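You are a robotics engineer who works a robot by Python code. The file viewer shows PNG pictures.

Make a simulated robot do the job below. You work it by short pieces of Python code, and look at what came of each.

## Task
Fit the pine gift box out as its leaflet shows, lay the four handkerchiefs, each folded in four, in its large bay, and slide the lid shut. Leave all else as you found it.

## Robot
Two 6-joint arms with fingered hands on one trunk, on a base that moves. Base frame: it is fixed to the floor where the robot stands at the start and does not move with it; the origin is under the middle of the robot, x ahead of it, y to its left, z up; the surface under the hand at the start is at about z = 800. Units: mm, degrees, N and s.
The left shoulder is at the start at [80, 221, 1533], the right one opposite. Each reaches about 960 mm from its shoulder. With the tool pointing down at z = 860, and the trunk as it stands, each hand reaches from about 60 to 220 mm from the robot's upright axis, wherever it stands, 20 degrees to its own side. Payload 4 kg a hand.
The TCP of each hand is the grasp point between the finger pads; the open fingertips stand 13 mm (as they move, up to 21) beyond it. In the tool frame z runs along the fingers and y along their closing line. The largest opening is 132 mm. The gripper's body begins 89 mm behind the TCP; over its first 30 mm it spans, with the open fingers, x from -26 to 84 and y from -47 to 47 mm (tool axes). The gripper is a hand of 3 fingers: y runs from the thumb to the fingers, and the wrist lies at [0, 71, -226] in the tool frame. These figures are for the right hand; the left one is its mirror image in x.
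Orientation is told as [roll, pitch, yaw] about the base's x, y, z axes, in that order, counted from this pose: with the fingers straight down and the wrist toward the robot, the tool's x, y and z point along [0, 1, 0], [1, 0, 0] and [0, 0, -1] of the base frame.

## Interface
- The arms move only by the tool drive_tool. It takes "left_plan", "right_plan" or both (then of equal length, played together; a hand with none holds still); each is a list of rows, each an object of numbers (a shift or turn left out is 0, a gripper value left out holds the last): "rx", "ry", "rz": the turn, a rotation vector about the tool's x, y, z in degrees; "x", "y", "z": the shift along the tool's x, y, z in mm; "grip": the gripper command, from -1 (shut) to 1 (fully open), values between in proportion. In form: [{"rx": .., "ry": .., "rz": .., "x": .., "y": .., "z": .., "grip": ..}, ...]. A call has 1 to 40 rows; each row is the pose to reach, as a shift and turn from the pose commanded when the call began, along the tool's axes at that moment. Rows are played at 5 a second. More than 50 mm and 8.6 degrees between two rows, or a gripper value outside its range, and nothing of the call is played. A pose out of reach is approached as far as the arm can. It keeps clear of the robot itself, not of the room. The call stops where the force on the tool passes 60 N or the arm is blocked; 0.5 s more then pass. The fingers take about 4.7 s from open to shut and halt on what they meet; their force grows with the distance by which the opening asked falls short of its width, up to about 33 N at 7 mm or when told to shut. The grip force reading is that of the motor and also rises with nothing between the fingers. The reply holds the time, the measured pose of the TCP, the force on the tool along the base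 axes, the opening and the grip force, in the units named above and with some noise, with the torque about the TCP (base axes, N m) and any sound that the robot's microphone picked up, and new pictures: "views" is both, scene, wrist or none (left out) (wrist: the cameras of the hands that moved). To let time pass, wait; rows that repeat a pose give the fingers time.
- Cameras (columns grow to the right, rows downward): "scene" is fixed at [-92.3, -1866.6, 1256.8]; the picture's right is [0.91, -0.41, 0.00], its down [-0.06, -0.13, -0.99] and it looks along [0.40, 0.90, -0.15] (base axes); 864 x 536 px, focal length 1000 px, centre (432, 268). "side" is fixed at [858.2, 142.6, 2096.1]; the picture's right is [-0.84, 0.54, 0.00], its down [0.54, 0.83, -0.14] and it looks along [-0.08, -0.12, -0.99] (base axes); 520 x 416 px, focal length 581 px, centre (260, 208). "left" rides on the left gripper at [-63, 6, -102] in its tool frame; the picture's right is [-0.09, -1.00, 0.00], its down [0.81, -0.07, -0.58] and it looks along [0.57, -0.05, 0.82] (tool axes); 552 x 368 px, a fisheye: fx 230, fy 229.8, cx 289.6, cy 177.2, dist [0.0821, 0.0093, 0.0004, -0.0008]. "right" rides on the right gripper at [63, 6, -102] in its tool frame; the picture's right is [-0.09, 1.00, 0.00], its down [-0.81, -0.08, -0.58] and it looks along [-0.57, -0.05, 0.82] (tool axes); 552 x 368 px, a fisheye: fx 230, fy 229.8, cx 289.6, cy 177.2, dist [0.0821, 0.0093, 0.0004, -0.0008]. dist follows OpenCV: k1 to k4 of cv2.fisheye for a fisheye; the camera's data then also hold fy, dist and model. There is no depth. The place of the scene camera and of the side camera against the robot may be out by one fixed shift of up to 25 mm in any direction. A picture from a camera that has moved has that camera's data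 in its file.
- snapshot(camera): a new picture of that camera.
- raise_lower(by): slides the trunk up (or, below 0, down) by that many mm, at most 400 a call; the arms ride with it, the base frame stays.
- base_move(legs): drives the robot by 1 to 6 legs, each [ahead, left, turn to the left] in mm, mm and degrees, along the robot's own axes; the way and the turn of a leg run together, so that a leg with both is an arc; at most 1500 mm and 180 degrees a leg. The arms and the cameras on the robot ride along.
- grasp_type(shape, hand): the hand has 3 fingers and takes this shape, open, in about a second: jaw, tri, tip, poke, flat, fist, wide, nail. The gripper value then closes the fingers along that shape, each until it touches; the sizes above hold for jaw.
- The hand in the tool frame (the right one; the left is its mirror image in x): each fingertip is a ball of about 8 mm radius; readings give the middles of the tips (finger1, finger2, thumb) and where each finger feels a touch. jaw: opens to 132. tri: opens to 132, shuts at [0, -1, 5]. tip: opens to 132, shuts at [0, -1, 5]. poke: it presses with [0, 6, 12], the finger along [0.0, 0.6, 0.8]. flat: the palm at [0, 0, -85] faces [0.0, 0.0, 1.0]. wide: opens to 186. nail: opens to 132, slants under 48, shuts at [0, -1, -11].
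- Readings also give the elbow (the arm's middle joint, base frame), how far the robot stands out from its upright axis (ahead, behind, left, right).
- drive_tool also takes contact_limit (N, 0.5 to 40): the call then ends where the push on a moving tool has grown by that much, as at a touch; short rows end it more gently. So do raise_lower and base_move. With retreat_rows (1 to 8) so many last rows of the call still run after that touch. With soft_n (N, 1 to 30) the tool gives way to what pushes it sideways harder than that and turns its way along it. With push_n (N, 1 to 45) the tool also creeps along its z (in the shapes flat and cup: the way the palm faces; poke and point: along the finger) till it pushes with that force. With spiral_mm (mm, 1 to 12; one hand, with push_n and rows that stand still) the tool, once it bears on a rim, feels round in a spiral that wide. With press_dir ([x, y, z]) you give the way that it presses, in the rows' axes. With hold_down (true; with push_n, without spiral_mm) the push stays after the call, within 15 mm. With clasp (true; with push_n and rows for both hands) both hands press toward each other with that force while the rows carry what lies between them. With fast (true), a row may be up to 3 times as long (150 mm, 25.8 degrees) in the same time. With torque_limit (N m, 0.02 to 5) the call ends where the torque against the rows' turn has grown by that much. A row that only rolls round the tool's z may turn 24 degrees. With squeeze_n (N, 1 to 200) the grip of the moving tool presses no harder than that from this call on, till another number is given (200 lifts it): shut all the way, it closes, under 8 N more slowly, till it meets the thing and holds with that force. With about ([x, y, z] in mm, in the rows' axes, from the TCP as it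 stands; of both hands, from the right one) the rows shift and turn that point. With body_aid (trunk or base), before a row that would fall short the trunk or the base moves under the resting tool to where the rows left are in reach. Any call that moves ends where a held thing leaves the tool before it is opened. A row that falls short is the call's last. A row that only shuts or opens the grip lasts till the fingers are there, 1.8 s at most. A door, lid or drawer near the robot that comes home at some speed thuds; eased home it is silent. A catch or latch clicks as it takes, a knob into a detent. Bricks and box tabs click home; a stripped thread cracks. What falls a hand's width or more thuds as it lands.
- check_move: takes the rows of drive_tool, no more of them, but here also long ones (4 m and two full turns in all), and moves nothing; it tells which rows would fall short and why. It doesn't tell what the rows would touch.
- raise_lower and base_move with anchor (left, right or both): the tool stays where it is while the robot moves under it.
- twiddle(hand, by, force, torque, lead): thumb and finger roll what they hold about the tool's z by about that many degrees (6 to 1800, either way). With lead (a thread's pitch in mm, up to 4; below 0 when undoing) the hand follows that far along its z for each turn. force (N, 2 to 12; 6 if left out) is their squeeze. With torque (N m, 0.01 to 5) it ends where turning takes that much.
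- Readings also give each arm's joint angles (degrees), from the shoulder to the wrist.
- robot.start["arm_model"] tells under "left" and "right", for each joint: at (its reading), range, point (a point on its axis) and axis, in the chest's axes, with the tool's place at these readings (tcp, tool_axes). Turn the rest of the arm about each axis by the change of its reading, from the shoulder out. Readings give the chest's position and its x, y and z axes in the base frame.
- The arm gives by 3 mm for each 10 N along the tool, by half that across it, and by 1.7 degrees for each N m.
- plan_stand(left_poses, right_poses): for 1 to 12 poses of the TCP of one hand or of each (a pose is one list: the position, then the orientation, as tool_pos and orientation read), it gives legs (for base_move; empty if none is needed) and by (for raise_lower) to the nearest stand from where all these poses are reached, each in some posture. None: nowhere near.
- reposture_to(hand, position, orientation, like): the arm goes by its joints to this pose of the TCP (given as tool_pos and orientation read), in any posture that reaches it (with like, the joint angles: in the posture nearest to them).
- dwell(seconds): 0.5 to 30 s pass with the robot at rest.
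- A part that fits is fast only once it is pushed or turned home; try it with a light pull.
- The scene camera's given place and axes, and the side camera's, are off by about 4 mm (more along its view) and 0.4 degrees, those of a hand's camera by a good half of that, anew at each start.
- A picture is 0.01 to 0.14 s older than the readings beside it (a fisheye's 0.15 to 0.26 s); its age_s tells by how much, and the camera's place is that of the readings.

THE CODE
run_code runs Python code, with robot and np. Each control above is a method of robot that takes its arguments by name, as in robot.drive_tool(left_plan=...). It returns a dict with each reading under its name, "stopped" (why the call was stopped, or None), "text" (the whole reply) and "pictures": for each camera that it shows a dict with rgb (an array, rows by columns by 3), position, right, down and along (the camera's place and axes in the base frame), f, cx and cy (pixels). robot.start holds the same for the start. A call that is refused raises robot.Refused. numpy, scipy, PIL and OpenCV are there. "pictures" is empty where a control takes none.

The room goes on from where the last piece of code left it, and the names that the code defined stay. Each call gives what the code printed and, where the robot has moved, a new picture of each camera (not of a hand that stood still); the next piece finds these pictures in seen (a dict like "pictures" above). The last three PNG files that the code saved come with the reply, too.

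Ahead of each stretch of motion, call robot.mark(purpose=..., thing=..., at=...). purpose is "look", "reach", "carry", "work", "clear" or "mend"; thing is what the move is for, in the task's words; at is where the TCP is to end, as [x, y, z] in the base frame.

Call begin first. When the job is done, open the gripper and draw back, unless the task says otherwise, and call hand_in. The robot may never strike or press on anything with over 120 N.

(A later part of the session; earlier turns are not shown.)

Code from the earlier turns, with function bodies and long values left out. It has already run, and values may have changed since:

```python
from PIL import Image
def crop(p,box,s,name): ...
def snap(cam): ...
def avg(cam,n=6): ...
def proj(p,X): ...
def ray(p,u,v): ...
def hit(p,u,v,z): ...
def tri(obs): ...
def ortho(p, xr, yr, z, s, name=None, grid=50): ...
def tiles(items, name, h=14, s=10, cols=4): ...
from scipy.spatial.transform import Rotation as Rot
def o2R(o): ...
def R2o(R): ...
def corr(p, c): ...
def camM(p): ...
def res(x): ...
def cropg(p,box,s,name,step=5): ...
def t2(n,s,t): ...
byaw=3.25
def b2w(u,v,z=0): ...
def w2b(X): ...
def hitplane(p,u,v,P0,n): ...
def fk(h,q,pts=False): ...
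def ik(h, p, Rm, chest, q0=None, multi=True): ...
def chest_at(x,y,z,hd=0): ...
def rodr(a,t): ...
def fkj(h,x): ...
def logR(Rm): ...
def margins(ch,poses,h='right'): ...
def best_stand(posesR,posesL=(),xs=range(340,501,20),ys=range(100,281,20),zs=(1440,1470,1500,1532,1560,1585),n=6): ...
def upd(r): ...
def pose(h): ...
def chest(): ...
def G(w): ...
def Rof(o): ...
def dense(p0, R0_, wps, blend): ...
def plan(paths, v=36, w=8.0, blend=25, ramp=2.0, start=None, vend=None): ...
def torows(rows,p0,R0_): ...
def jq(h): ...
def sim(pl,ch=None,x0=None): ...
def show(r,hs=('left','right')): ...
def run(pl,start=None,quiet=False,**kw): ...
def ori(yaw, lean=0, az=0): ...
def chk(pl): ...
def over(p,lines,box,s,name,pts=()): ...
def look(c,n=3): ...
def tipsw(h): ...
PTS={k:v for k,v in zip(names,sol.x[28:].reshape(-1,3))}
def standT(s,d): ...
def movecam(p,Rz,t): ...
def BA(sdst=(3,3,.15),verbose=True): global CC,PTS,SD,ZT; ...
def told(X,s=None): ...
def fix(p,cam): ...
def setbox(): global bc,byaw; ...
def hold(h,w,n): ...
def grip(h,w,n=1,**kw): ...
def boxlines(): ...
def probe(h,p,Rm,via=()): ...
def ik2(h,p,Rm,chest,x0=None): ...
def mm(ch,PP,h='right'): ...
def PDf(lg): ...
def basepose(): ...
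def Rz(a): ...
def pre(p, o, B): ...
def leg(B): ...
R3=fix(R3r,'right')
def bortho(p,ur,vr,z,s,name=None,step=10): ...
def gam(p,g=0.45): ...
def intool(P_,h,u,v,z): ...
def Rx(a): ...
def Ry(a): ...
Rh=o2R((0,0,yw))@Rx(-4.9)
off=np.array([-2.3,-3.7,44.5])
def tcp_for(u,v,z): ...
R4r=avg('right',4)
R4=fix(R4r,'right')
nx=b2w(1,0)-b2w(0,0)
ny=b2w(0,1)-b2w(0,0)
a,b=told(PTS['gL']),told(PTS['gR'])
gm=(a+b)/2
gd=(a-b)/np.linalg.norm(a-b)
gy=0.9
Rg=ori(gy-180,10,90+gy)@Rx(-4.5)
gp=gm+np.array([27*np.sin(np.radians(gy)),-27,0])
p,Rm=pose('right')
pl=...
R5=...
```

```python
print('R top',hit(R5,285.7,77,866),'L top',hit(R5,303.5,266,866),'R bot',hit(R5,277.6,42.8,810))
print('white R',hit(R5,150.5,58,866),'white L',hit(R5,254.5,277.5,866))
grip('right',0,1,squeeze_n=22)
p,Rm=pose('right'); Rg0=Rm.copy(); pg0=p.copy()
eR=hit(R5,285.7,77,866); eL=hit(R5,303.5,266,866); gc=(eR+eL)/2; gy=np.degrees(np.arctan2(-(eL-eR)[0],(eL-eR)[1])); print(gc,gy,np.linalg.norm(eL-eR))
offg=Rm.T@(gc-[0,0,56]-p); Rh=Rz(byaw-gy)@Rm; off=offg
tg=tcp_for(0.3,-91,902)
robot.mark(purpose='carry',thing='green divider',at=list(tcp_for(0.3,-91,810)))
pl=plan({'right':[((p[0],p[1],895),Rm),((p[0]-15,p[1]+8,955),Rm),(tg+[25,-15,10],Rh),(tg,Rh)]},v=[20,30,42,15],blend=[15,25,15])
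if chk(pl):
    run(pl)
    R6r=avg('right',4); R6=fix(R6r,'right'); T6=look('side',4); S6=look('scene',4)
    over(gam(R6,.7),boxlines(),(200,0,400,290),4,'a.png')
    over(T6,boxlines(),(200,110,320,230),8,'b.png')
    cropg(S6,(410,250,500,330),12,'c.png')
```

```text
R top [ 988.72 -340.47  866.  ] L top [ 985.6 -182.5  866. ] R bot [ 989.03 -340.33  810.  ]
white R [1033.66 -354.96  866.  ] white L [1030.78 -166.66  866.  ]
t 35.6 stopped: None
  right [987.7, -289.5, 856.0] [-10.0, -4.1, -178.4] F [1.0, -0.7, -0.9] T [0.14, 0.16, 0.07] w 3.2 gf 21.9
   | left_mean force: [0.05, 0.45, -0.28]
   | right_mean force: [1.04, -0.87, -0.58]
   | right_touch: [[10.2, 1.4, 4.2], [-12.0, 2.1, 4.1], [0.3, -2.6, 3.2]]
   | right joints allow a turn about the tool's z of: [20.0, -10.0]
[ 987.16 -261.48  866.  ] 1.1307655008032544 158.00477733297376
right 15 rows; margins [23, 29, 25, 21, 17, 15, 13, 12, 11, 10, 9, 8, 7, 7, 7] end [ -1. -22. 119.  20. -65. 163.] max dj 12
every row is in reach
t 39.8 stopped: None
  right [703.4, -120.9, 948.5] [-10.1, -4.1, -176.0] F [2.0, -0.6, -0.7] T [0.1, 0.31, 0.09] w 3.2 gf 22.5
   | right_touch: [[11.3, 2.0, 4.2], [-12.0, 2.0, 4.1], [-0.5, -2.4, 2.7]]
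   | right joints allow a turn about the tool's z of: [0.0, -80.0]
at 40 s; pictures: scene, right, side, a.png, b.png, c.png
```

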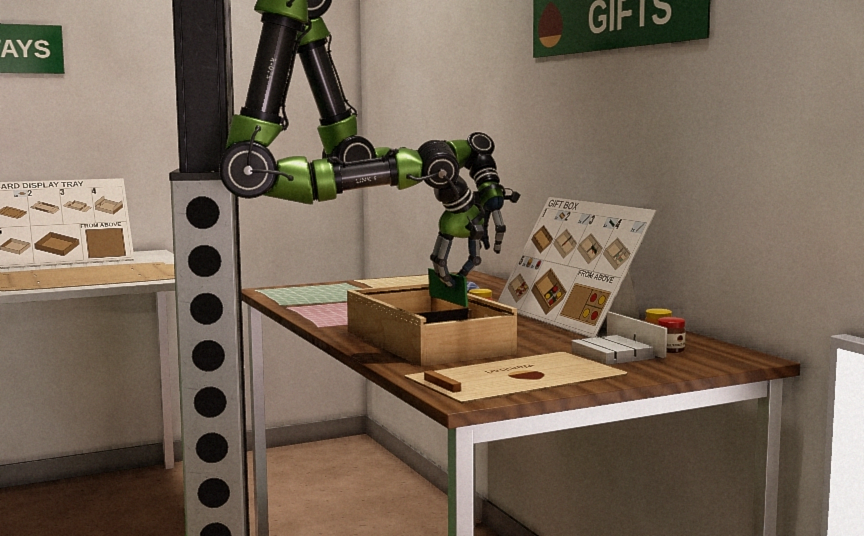

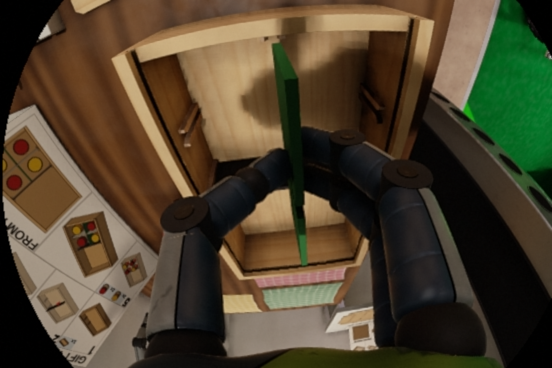

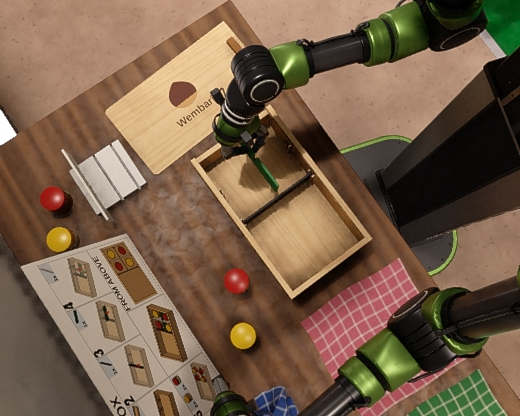

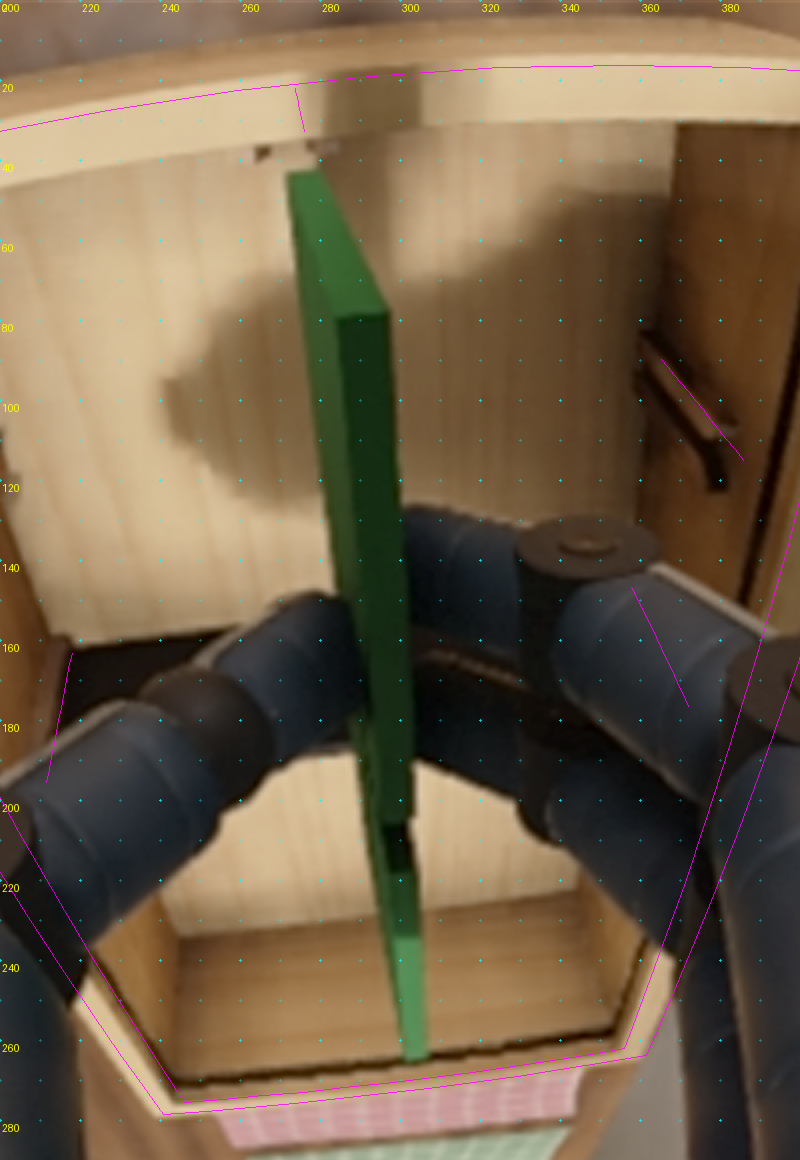

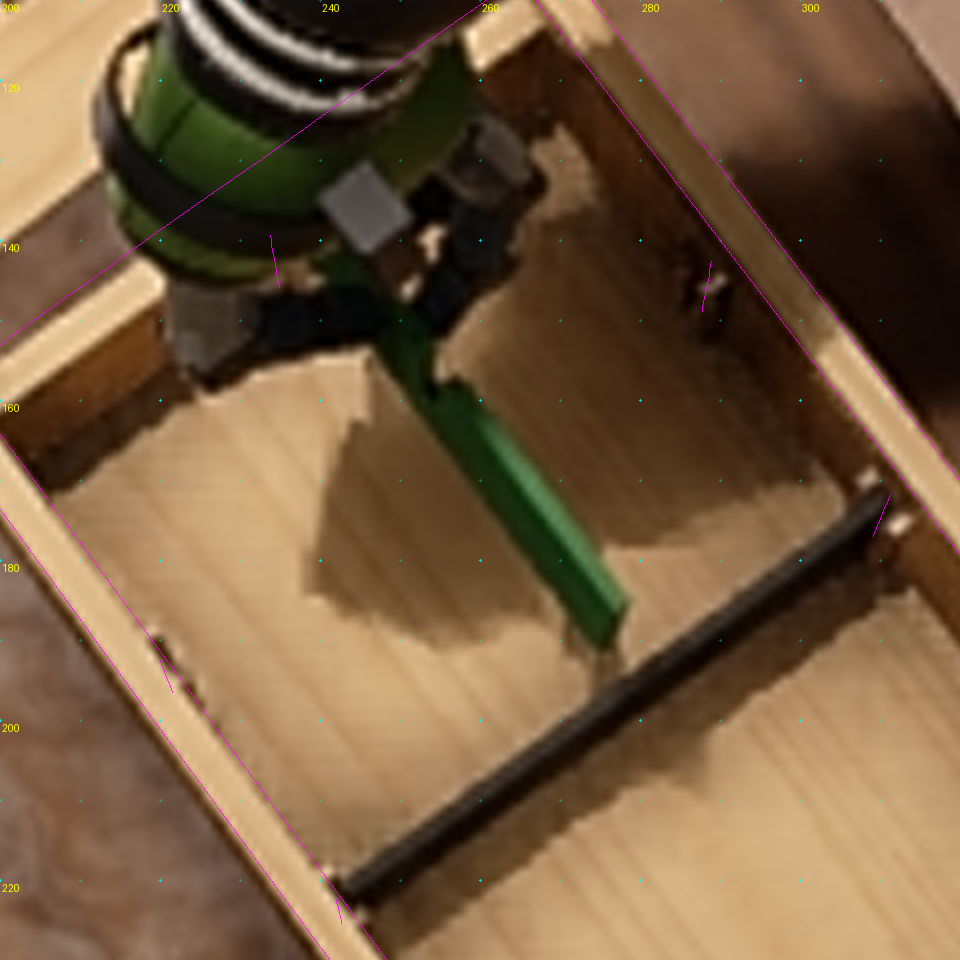

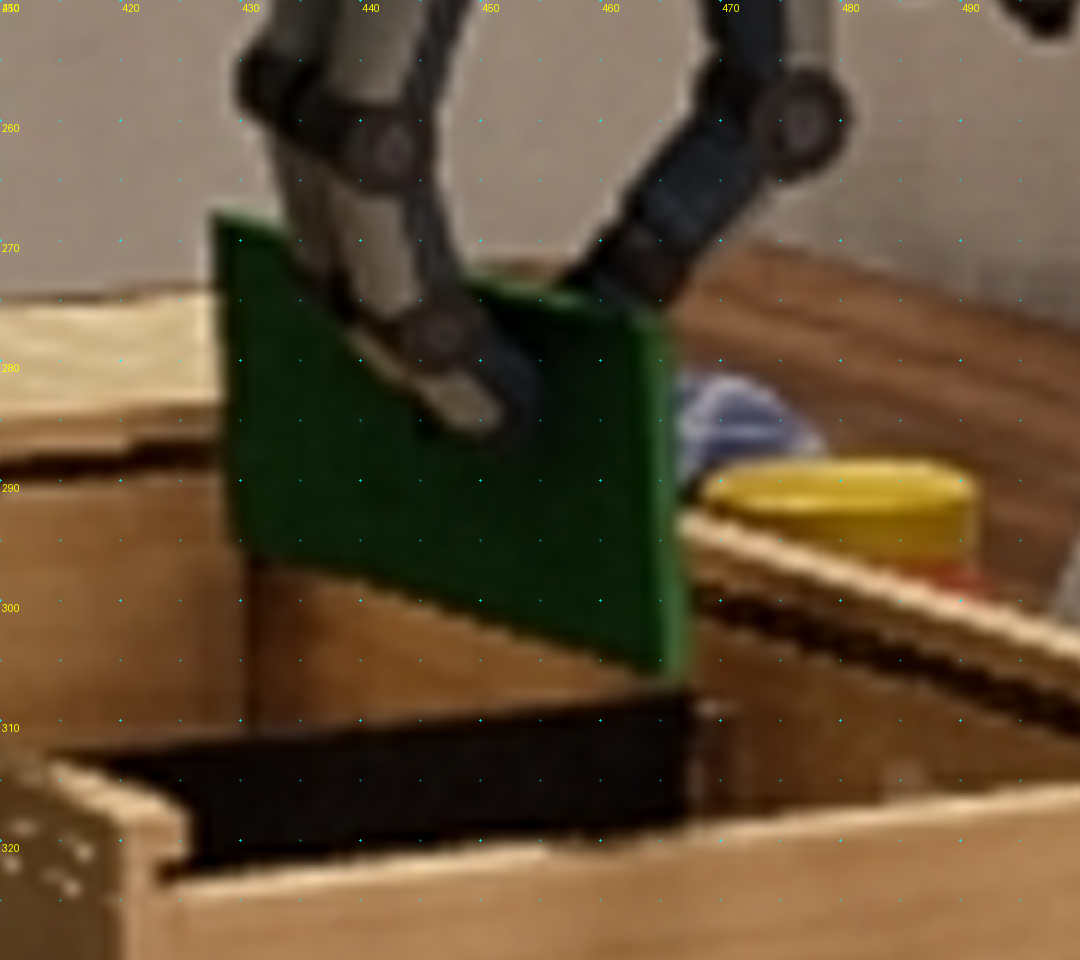

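```python
for n,o in (('R top',[(R6,290.7,78.2),(S6,464.5,276.3)]),('R bot',[(R6,275.8,43),(S6,466,307)]),('L top',[(R6,304.3,264.8),(S6,428.6,267.6),(T6,277.3,186.3)]),('L bot',[(S6,429.8,295.7),(T6,274.8,191)])):
    X,e=tri(o); print(n,w2b(X),e)
p,Rm=pose('right'); print('tcp',w2b(p))
zt_=958.5
print('hand only: R top',w2b(hit(R6,290.7,78.2,zt_)),'R bot',w2b(hit(R6,275.8,43,zt_-56)),'L top',w2b(hit(R6,304.3,264.8,zt_)))
print('notch',w2b(hit(R6,299.5,206,zt_)),w2b(hit(R6,301,218,zt_)))
print('end ribs',w2b(hit(R6,263.5,38,864)),w2b(hit(R6,283,36.5,864)),'wall inner',w2b(hit(R6,290,33.3,879)),w2b(hit(R6,250,36.5,879)))
print('black top edge',w2b(hit(T6,243,221.3,865)),w2b(hit(T6,310,171.5,865)))
T5=seen['side']; bortho(fix(avg('side',3),'side'),(-110,110),(-185,30),865,5,'a.png')
```

```text
R top [  -2.61 -169.45  960.95] [array([4.1, 2.2]), array([0.8, 0.2])]
R bot [   0.53 -168.96  901.47] [array([2.1, 1. ]), array([0.7, 0.1])]
L top [ -1.89 -15.41 958.58] [array([ 0.7, -0.7]), array([ 0.3, -0.3]), array([0.1, 0.2])]
L bot [ -0.54 -18.22 900.17] [array([0.5, 0. ]), array([ 0.5, -0.1])]
tcp [  -0.41 -119.18  948.5 ]
hand only: R top [  -1.41 -169.47  958.5 ] R bot [   1.63 -169.86  902.5 ] L top [ -1.3  -13.87 958.5 ]
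notch [ -0.9  -96.88 958.5 ] [ -1.26 -84.88 958.5 ]
end ribs [   9.25 -165.93  864.  ] [  -4.45 -165.41  864.  ] wall inner [  -8.4  -170.02  879.  ] [  17.15 -171.    879.  ]
black top edge [ 90.   -10.62 865.  ] [-91.08 -12.56 865.  ]
at 40 s; pictures: a.png
```

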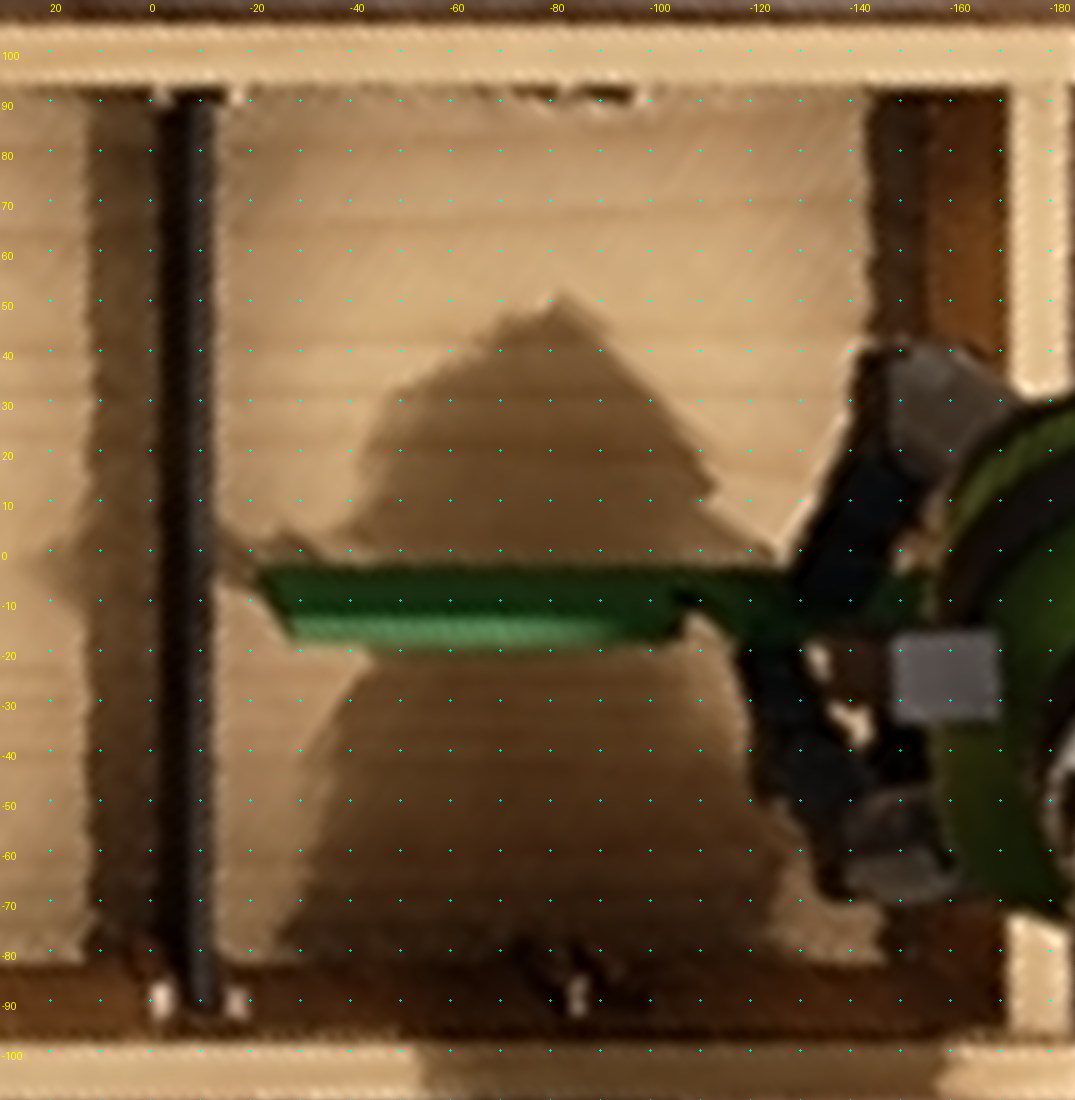

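```python
p,Rm=pose('right')
bot=b2w(-0.3,-92.2,902); off=Rm.T@(bot-p)
Rh=Rot.from_rotvec(ny*np.radians(2.8)).as_matrix()@Rm
pl=plan({'right':[(tcp_for(0.3,-91.1,886),Rh),(tcp_for(0.3,-91.1,850),Rh)]},v=5,w=2,ramp=1,blend=3)
if chk(pl):
    r=run(pl,contact_limit=4); p,Rm=pose('right'); print(w2b(p+Rm@off))
```

```text
right 12 rows; margins [7, 7, 6, 6, 6, 6, 7, 7, 7, 8, 8, 8] end [ -2. -20. 109.  19. -61. 162.] max dj 1
every row is in reach
t 41.9 stopped: stopped in row 8 (right hand): the force on the tool changed by as much as was asked; the commanded pose now lies on the row's line, as far along as the tool got
  right [706.5, -119.7, 922.1] [-10.0, -6.9, -176.0] F [1.4, 1.3, 0.0] T [0.12, 0.25, 0.07] w 2.9 gf 22.1
   | right_touch: [[12.2, 1.7, 3.8], [-12.1, 1.8, 3.4], [0.0, -2.9, 4.6]]
   | right joints allow a turn about the tool's z of: [0.0, -90.0]
   | stopped in row 8 (right hand): the force on the tool changed by as much as was asked; the commanded pose now lies on the row's line, as far along as the tool got
[  0.59 -91.29 875.59]
at 42 s; pictures: scene, right, side
```

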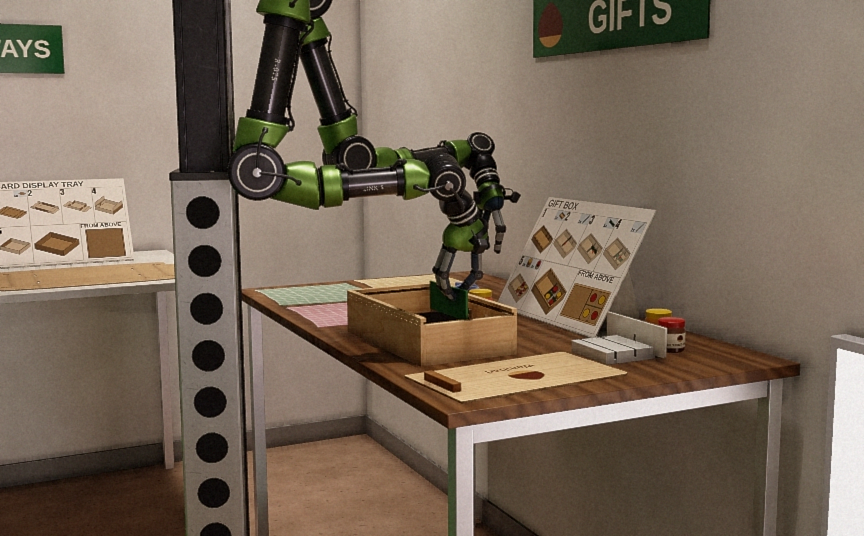

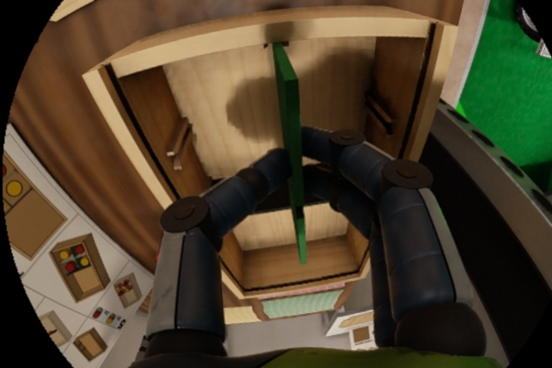

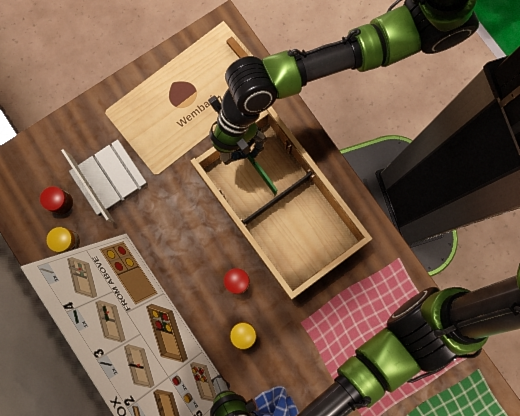

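```python
R7=look('right',4); S7=look('scene',4); T7=look('side',3)
cropg(gam(R7,.7),(245,10,315,100),10,'a.png'); cropg(S7,(420,270,490,330),14,'b.png'); bortho(T7,(-40,40),(-185,10),865,6,'c.png')
```

```text
at 42 s; pictures: a.png, b.png, c.png
```

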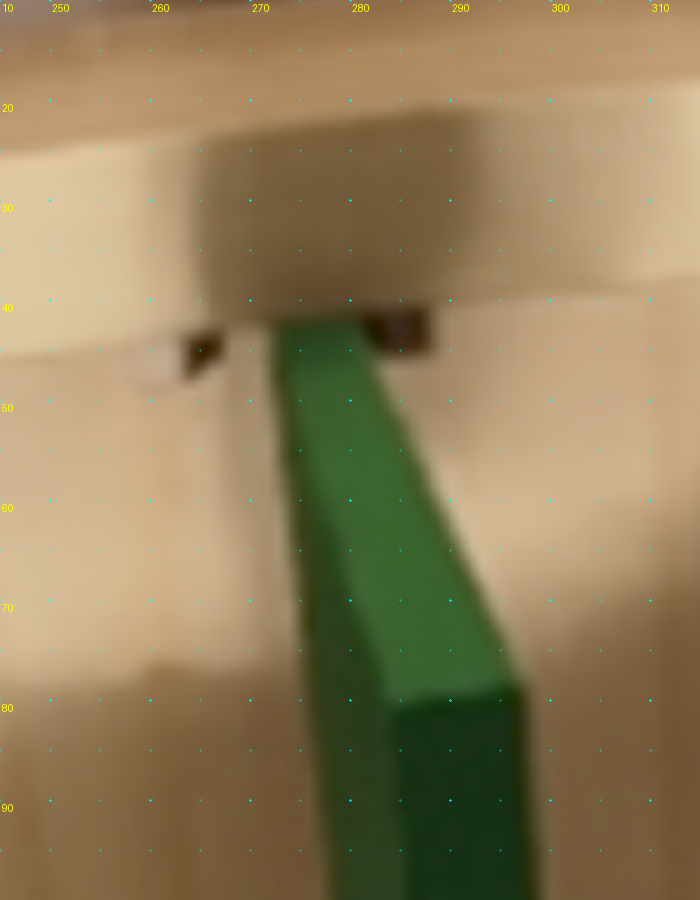

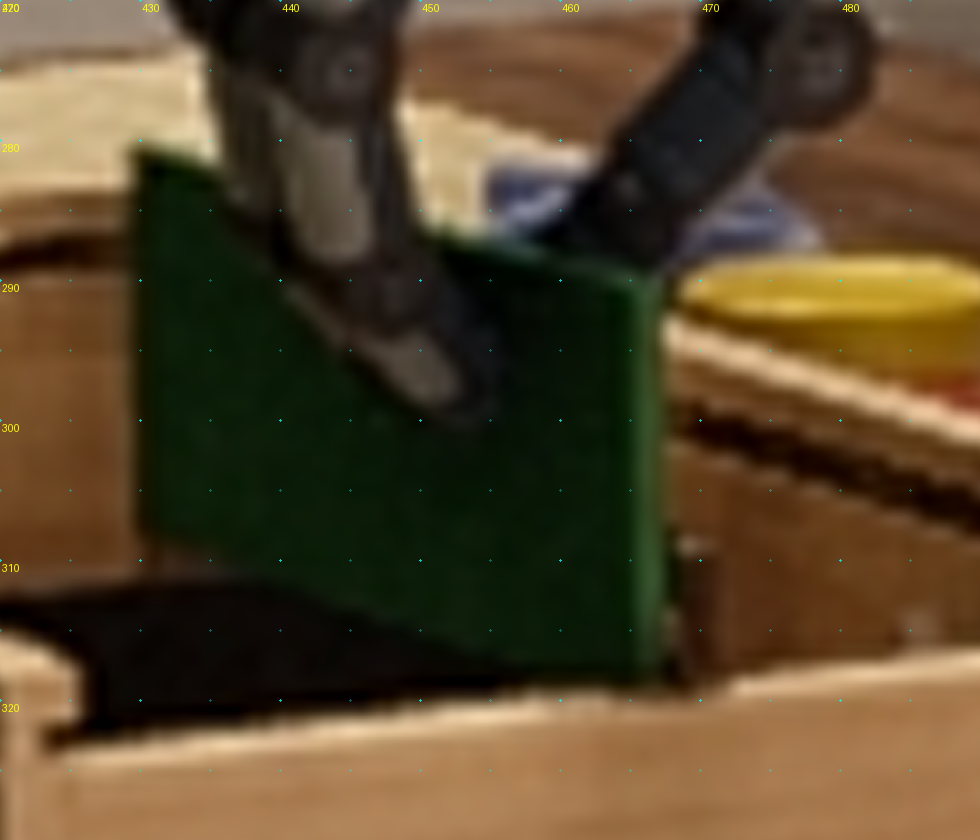

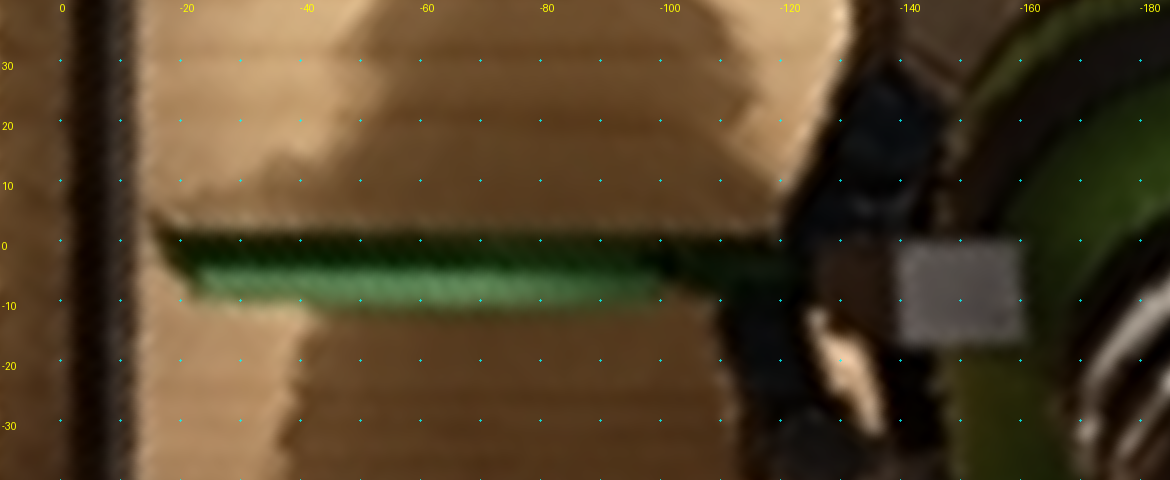

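```python
print(w2b(hit(R7,276.7,42.5,876)),w2b(hit(R7,261,46,864)),w2b(hit(R7,285.5,43,864)),w2b(hit(R7,290.7,79.6,932)))
du=(w2b(hit(R7,261,46,864))[0]+w2b(hit(R7,286,43,864))[0])/2-w2b(hit(R7,276.7,42.5,876))[0]; print(du)
u0=0.59+float(np.clip(du,-2,2))
pl=plan({'right':[(tcp_for(u0,-90.3,872),Rh),(tcp_for(u0,-90.3,848),Rh)]},v=4,w=2,ramp=1,blend=0)
r=run(pl,contact_limit=5); p,Rm=pose('right'); print(w2b(p+Rm@off))
```

```text
[   1.84 -169.16  876.  ] [  10.65 -165.64  864.  ] [  -4.24 -165.58  864.  ] [   2.14 -167.9   932.  ]
1.2125343108616908
t 43.2 stopped: stopped in row 4 (right hand): the force on the tool changed by as much as was asked; the commanded pose now lies on the row's line, as far along as the tool got
  right [706.8, -118.7, 919.8] [-10.0, -6.9, -176.0] F [1.7, 0.0, -1.4] T [0.03, 0.26, 0.07] w 2.9 gf 22.4
   | right_touch: [[11.6, 1.6, 4.0], [-11.9, 1.8, 4.1], [0.3, -2.8, 4.2]]
   | right joints allow a turn about the tool's z of: [0.0, -90.0]
   | stopped in row 4 (right hand): the force on the tool changed by as much as was asked; the commanded pose now lies on the row's line, as far along as the tool got
[  0.95 -90.31 873.29]
at 43 s; pictures: scene, side
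```

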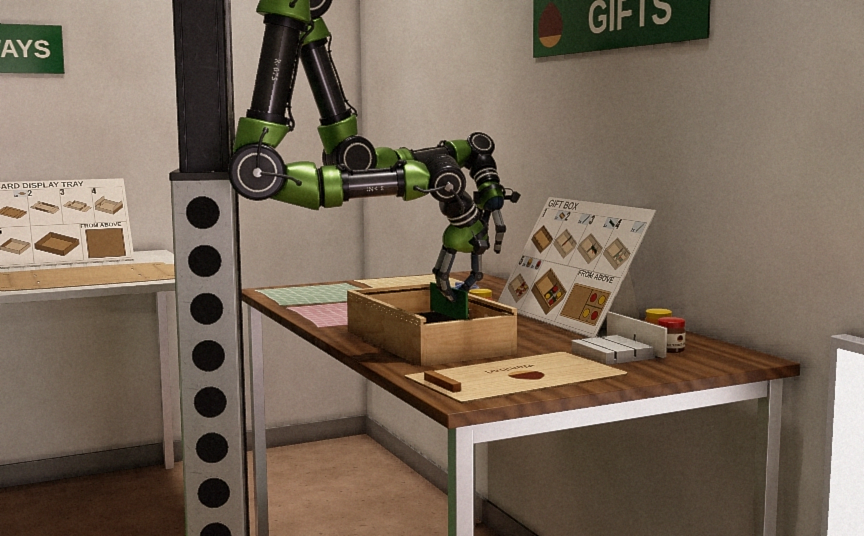

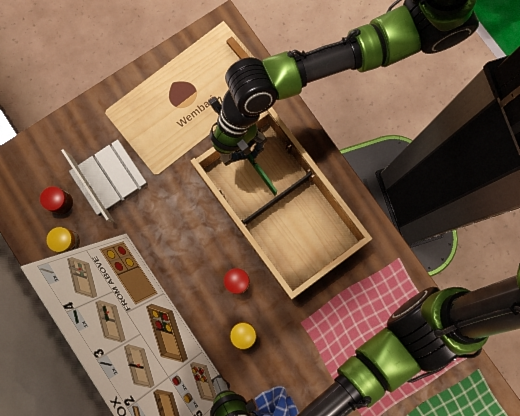

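```python
R8=look('right',4); S8=look('scene',4); T8=look('side',3)
a=cropg(gam(R7,.7),(255,20,315,100),9,None); b=cropg(gam(R8,.7),(255,20,315,100),9,None)
def hcat(ims,name):
    W=sum(i.width for i in ims); H=max(i.height for i in ims); o=Image.new('RGB',(W,H)); x=0
    for i in ims: o.paste(i,(x,0)); x+=i.width
    o.save(name)
hcat([a,b],'a.png')
hcat([cropg(gam(P_,.7),(280,190,320,275),9,None) for P_ in(R6,R7,R8)],'b.png')
hcat([cropg(P_,(420,270,475,330),11,None) for P_ in(S7,S8)],'c.png')
```

```text
at 43 s; pictures: a.png, b.png, c.png
```

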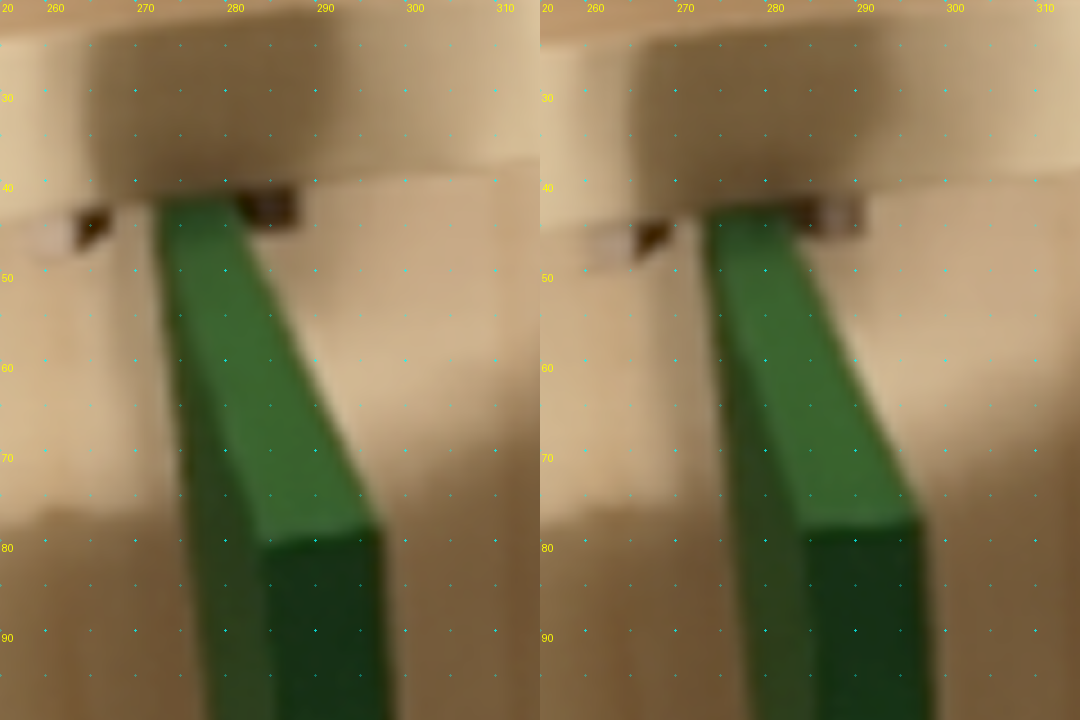

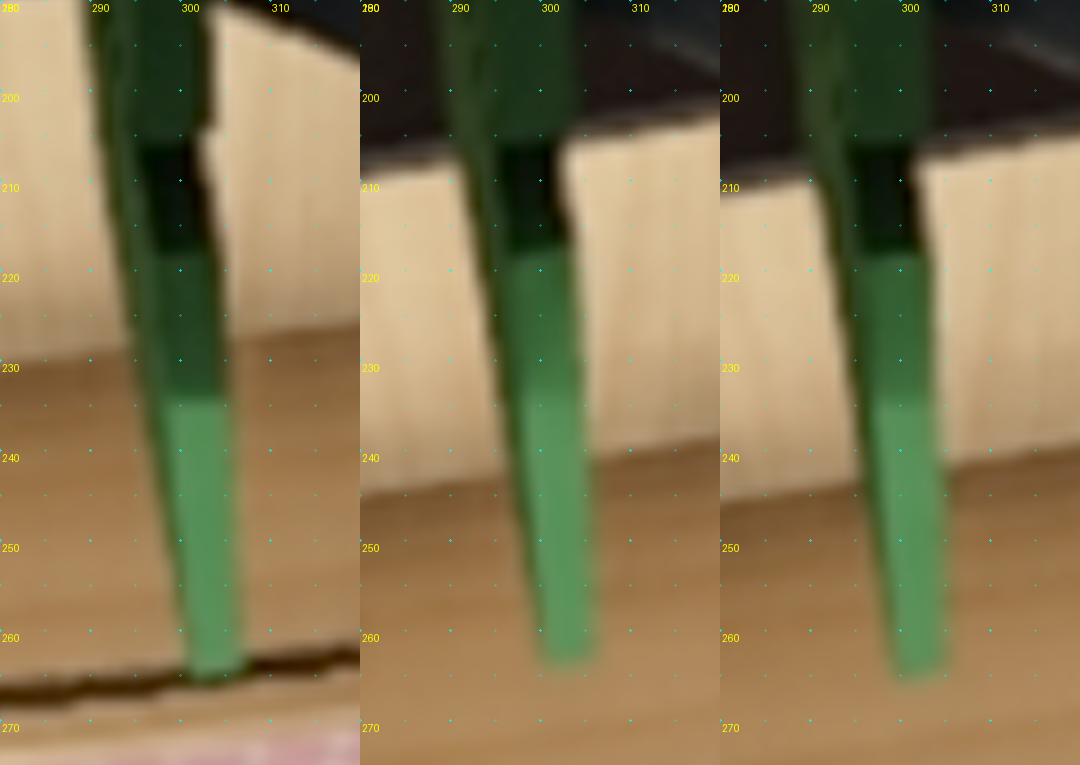

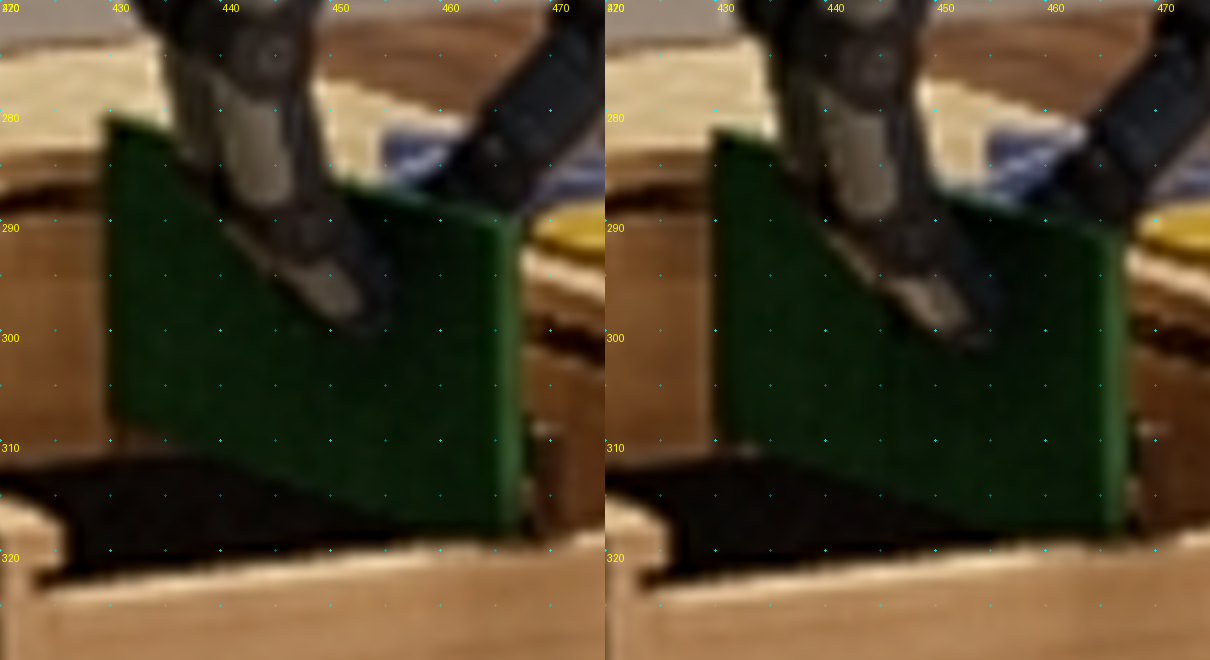

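```python
pl=plan({'right':[(tcp_for(1.3,-90.9,870),Rh),(tcp_for(1.3,-90.9,848),Rh)]},v=3,w=2,ramp=1,blend=0)
r=run(pl,contact_limit=6); p,Rm=pose('right'); print(w2b(p+Rm@off))
```

```text
t 45.5 stopped: None
  right [707.7, -119.5, 895.4] [-10.0, -6.9, -176.0] F [2.0, 1.8, -0.2] T [0.0, 0.3, 0.08] w 3.2 gf 21.9
   | right_touch: [[12.3, 2.0, 4.6], [-11.2, 2.1, 3.9], [-0.6, -2.9, 3.3]]
   | right joints allow a turn about the tool's z of: [0.0, -90.0]
[  1.8  -91.16 848.89]
at 46 s; pictures: scene, right, side
```

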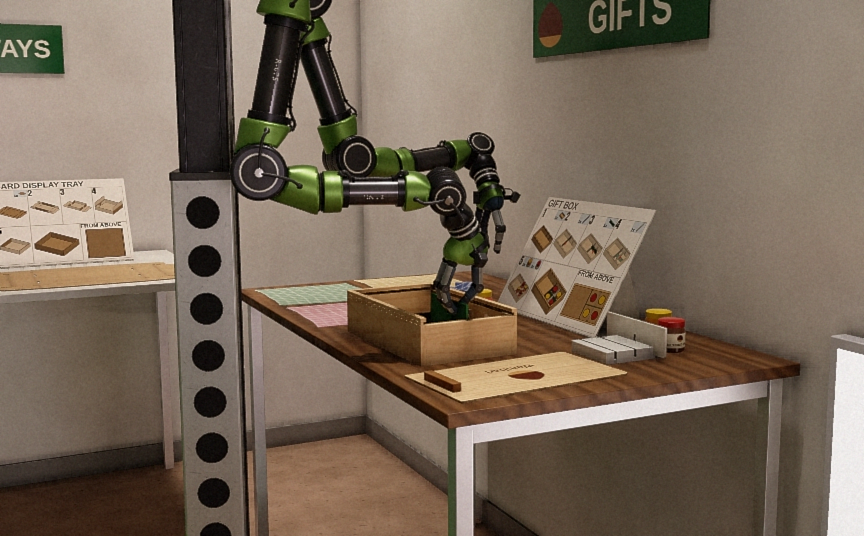

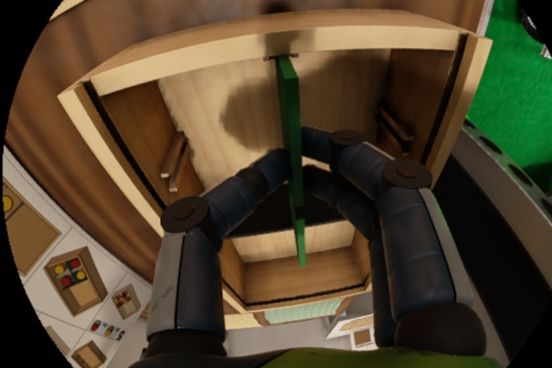

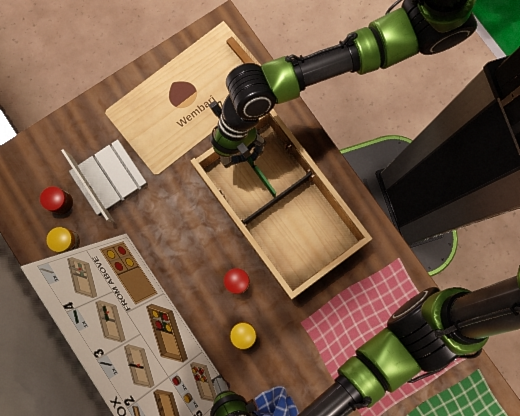

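```python
robot.mark(purpose='work',thing='green divider',at=list(tcp_for(1.3,-90.5,809)))
pl=plan({'right':[(tcp_for(1.2,-90.5,818),Rh),(tcp_for(1.2,-90.5,802),Rh)]},v=[5,2.5],ramp=1); r=run(pl,contact_limit=9)
p,Rm=pose('right'); print(w2b(p+Rm@off))
T9=look('side',4); S9=look('scene',4)
bortho(T9,(-110,110),(-185,30),865,5,'a.png'); cropg(S9,(410,280,500,335),12,'b.png')
```

```text
t 48.9 stopped: stopped in row 14 (right hand): the force on the tool changed by as much as was asked; the commanded pose now lies on the row's line, as far along as the tool got
  right [707.7, -118.9, 854.5] [-10.4, -6.9, -176.0] F [0.4, 0.1, 2.6] T [-0.05, 0.28, 0.07] w 3.8 gf 21.7
   | right_touch: [[12.8, 2.1, 4.3], [-11.1, 1.7, 3.8], [0.1, -2.7, 2.9]]
   | right joints allow a turn about the tool's z of: [0.0, -100.0]
   | stopped in row 14 (right hand): the force on the tool changed by as much as was asked; the commanded pose now lies on the row's line, as far along as the tool got
[  1.85 -90.24 808.18]
at 49 s; pictures: scene, right, side, a.png, b.png
```

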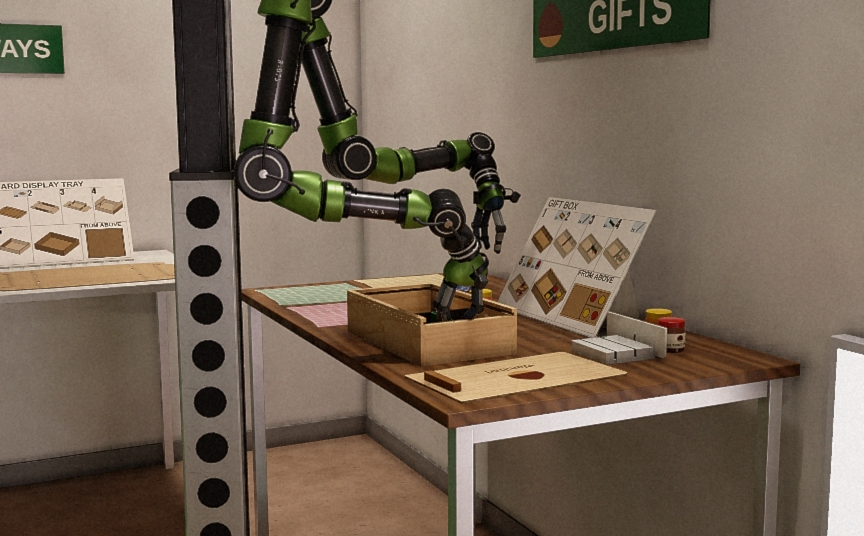

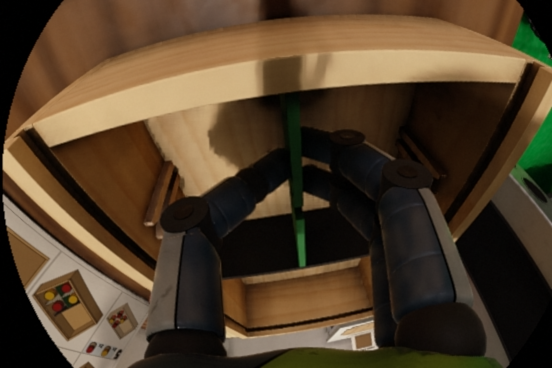

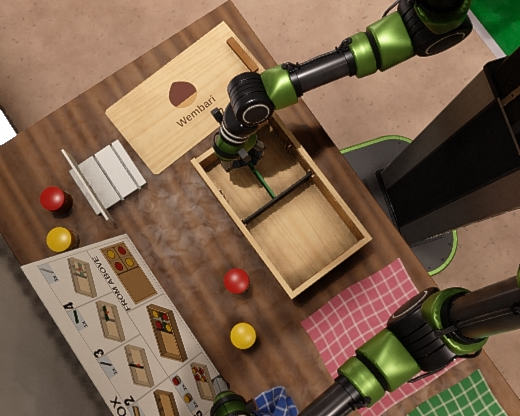

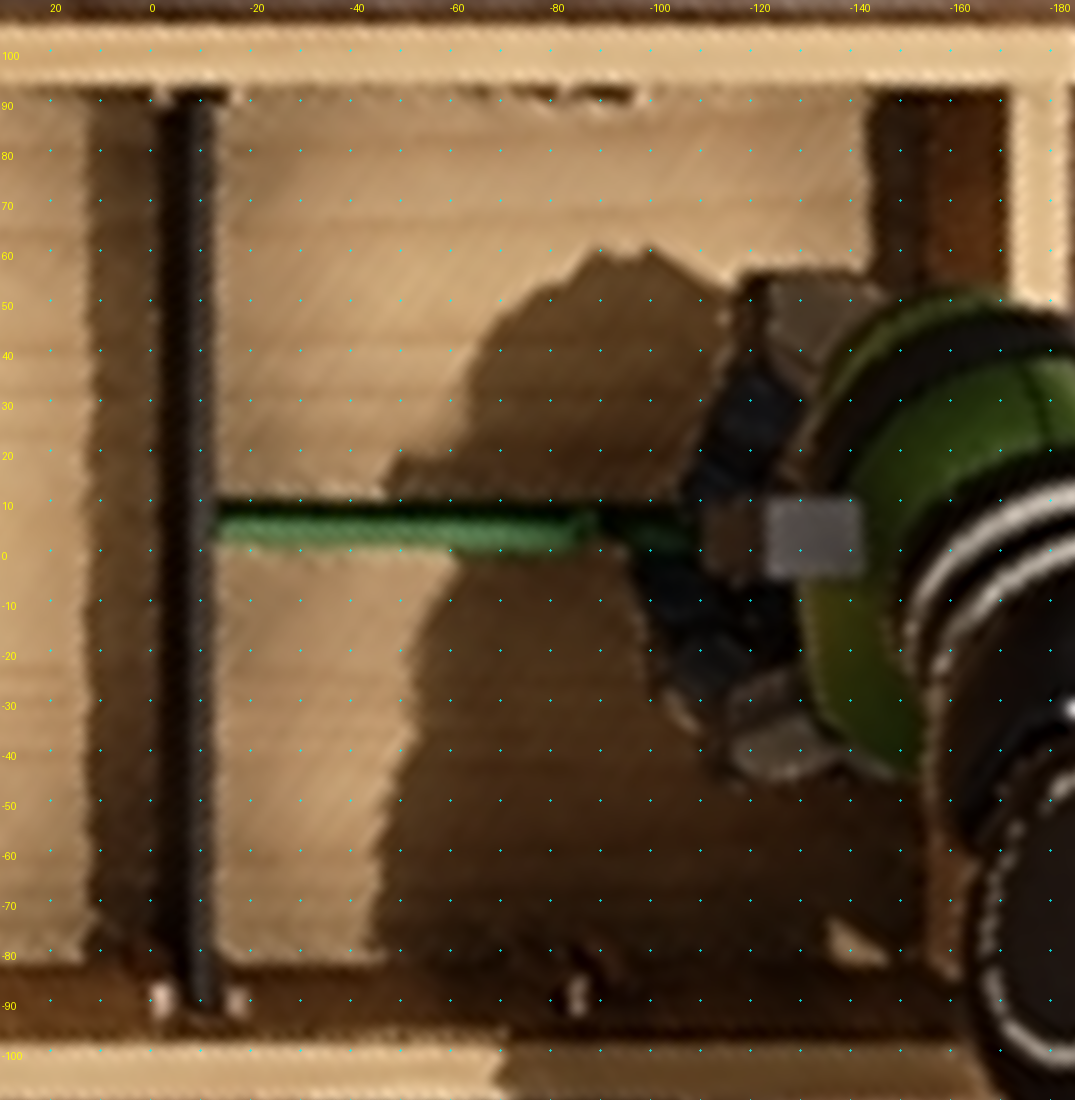

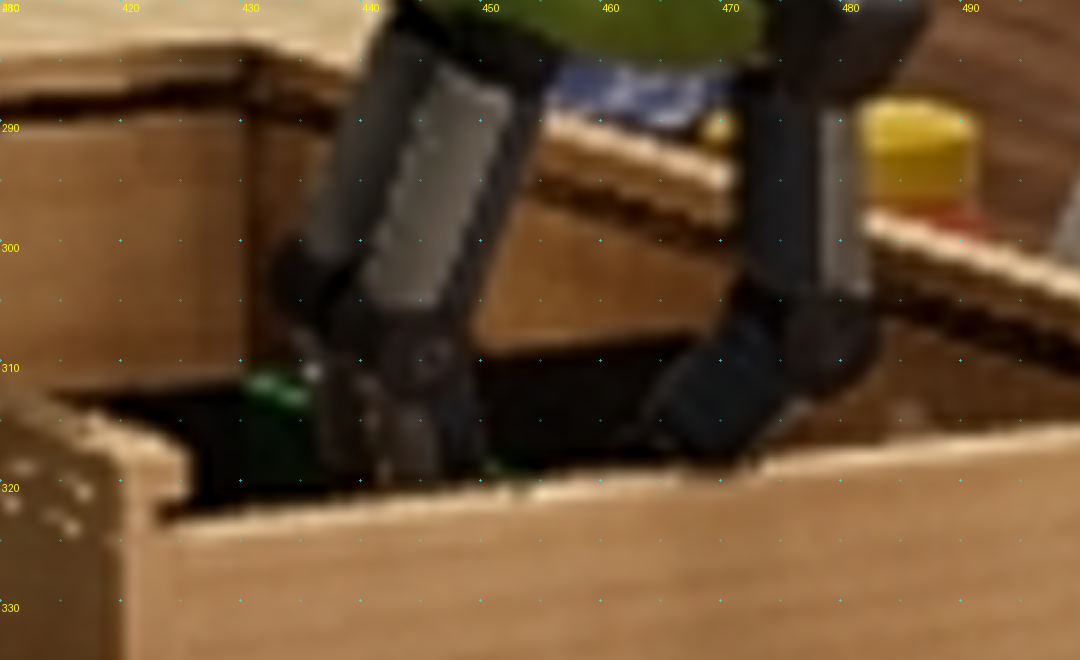

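```python
p,Rm=pose('right')
pl=plan({'right':[(p-1.6*nx+[0,0,0.3],Rz(1.0)@Rm)]},v=1.5,w=1,ramp=1); run(pl)
T9=look('side',4); bortho(T9,(-40,40),(-185,10),865,6,'a.png')
```

```text
t 49.8 stopped: None
  right [705.8, -119.0, 854.6] [-10.4, -6.9, -175.2] F [2.0, 0.2, 0.3] T [0.01, 0.23, 0.06] w 3.8 gf 21.9
   | right_touch: [[12.0, 2.1, 4.7], [-11.0, 2.6, 2.6], [0.1, -2.8, 2.8]]
   | right joints allow a turn about the tool's z of: [0.0, -100.0]
at 50 s; pictures: scene, side, a.png
```

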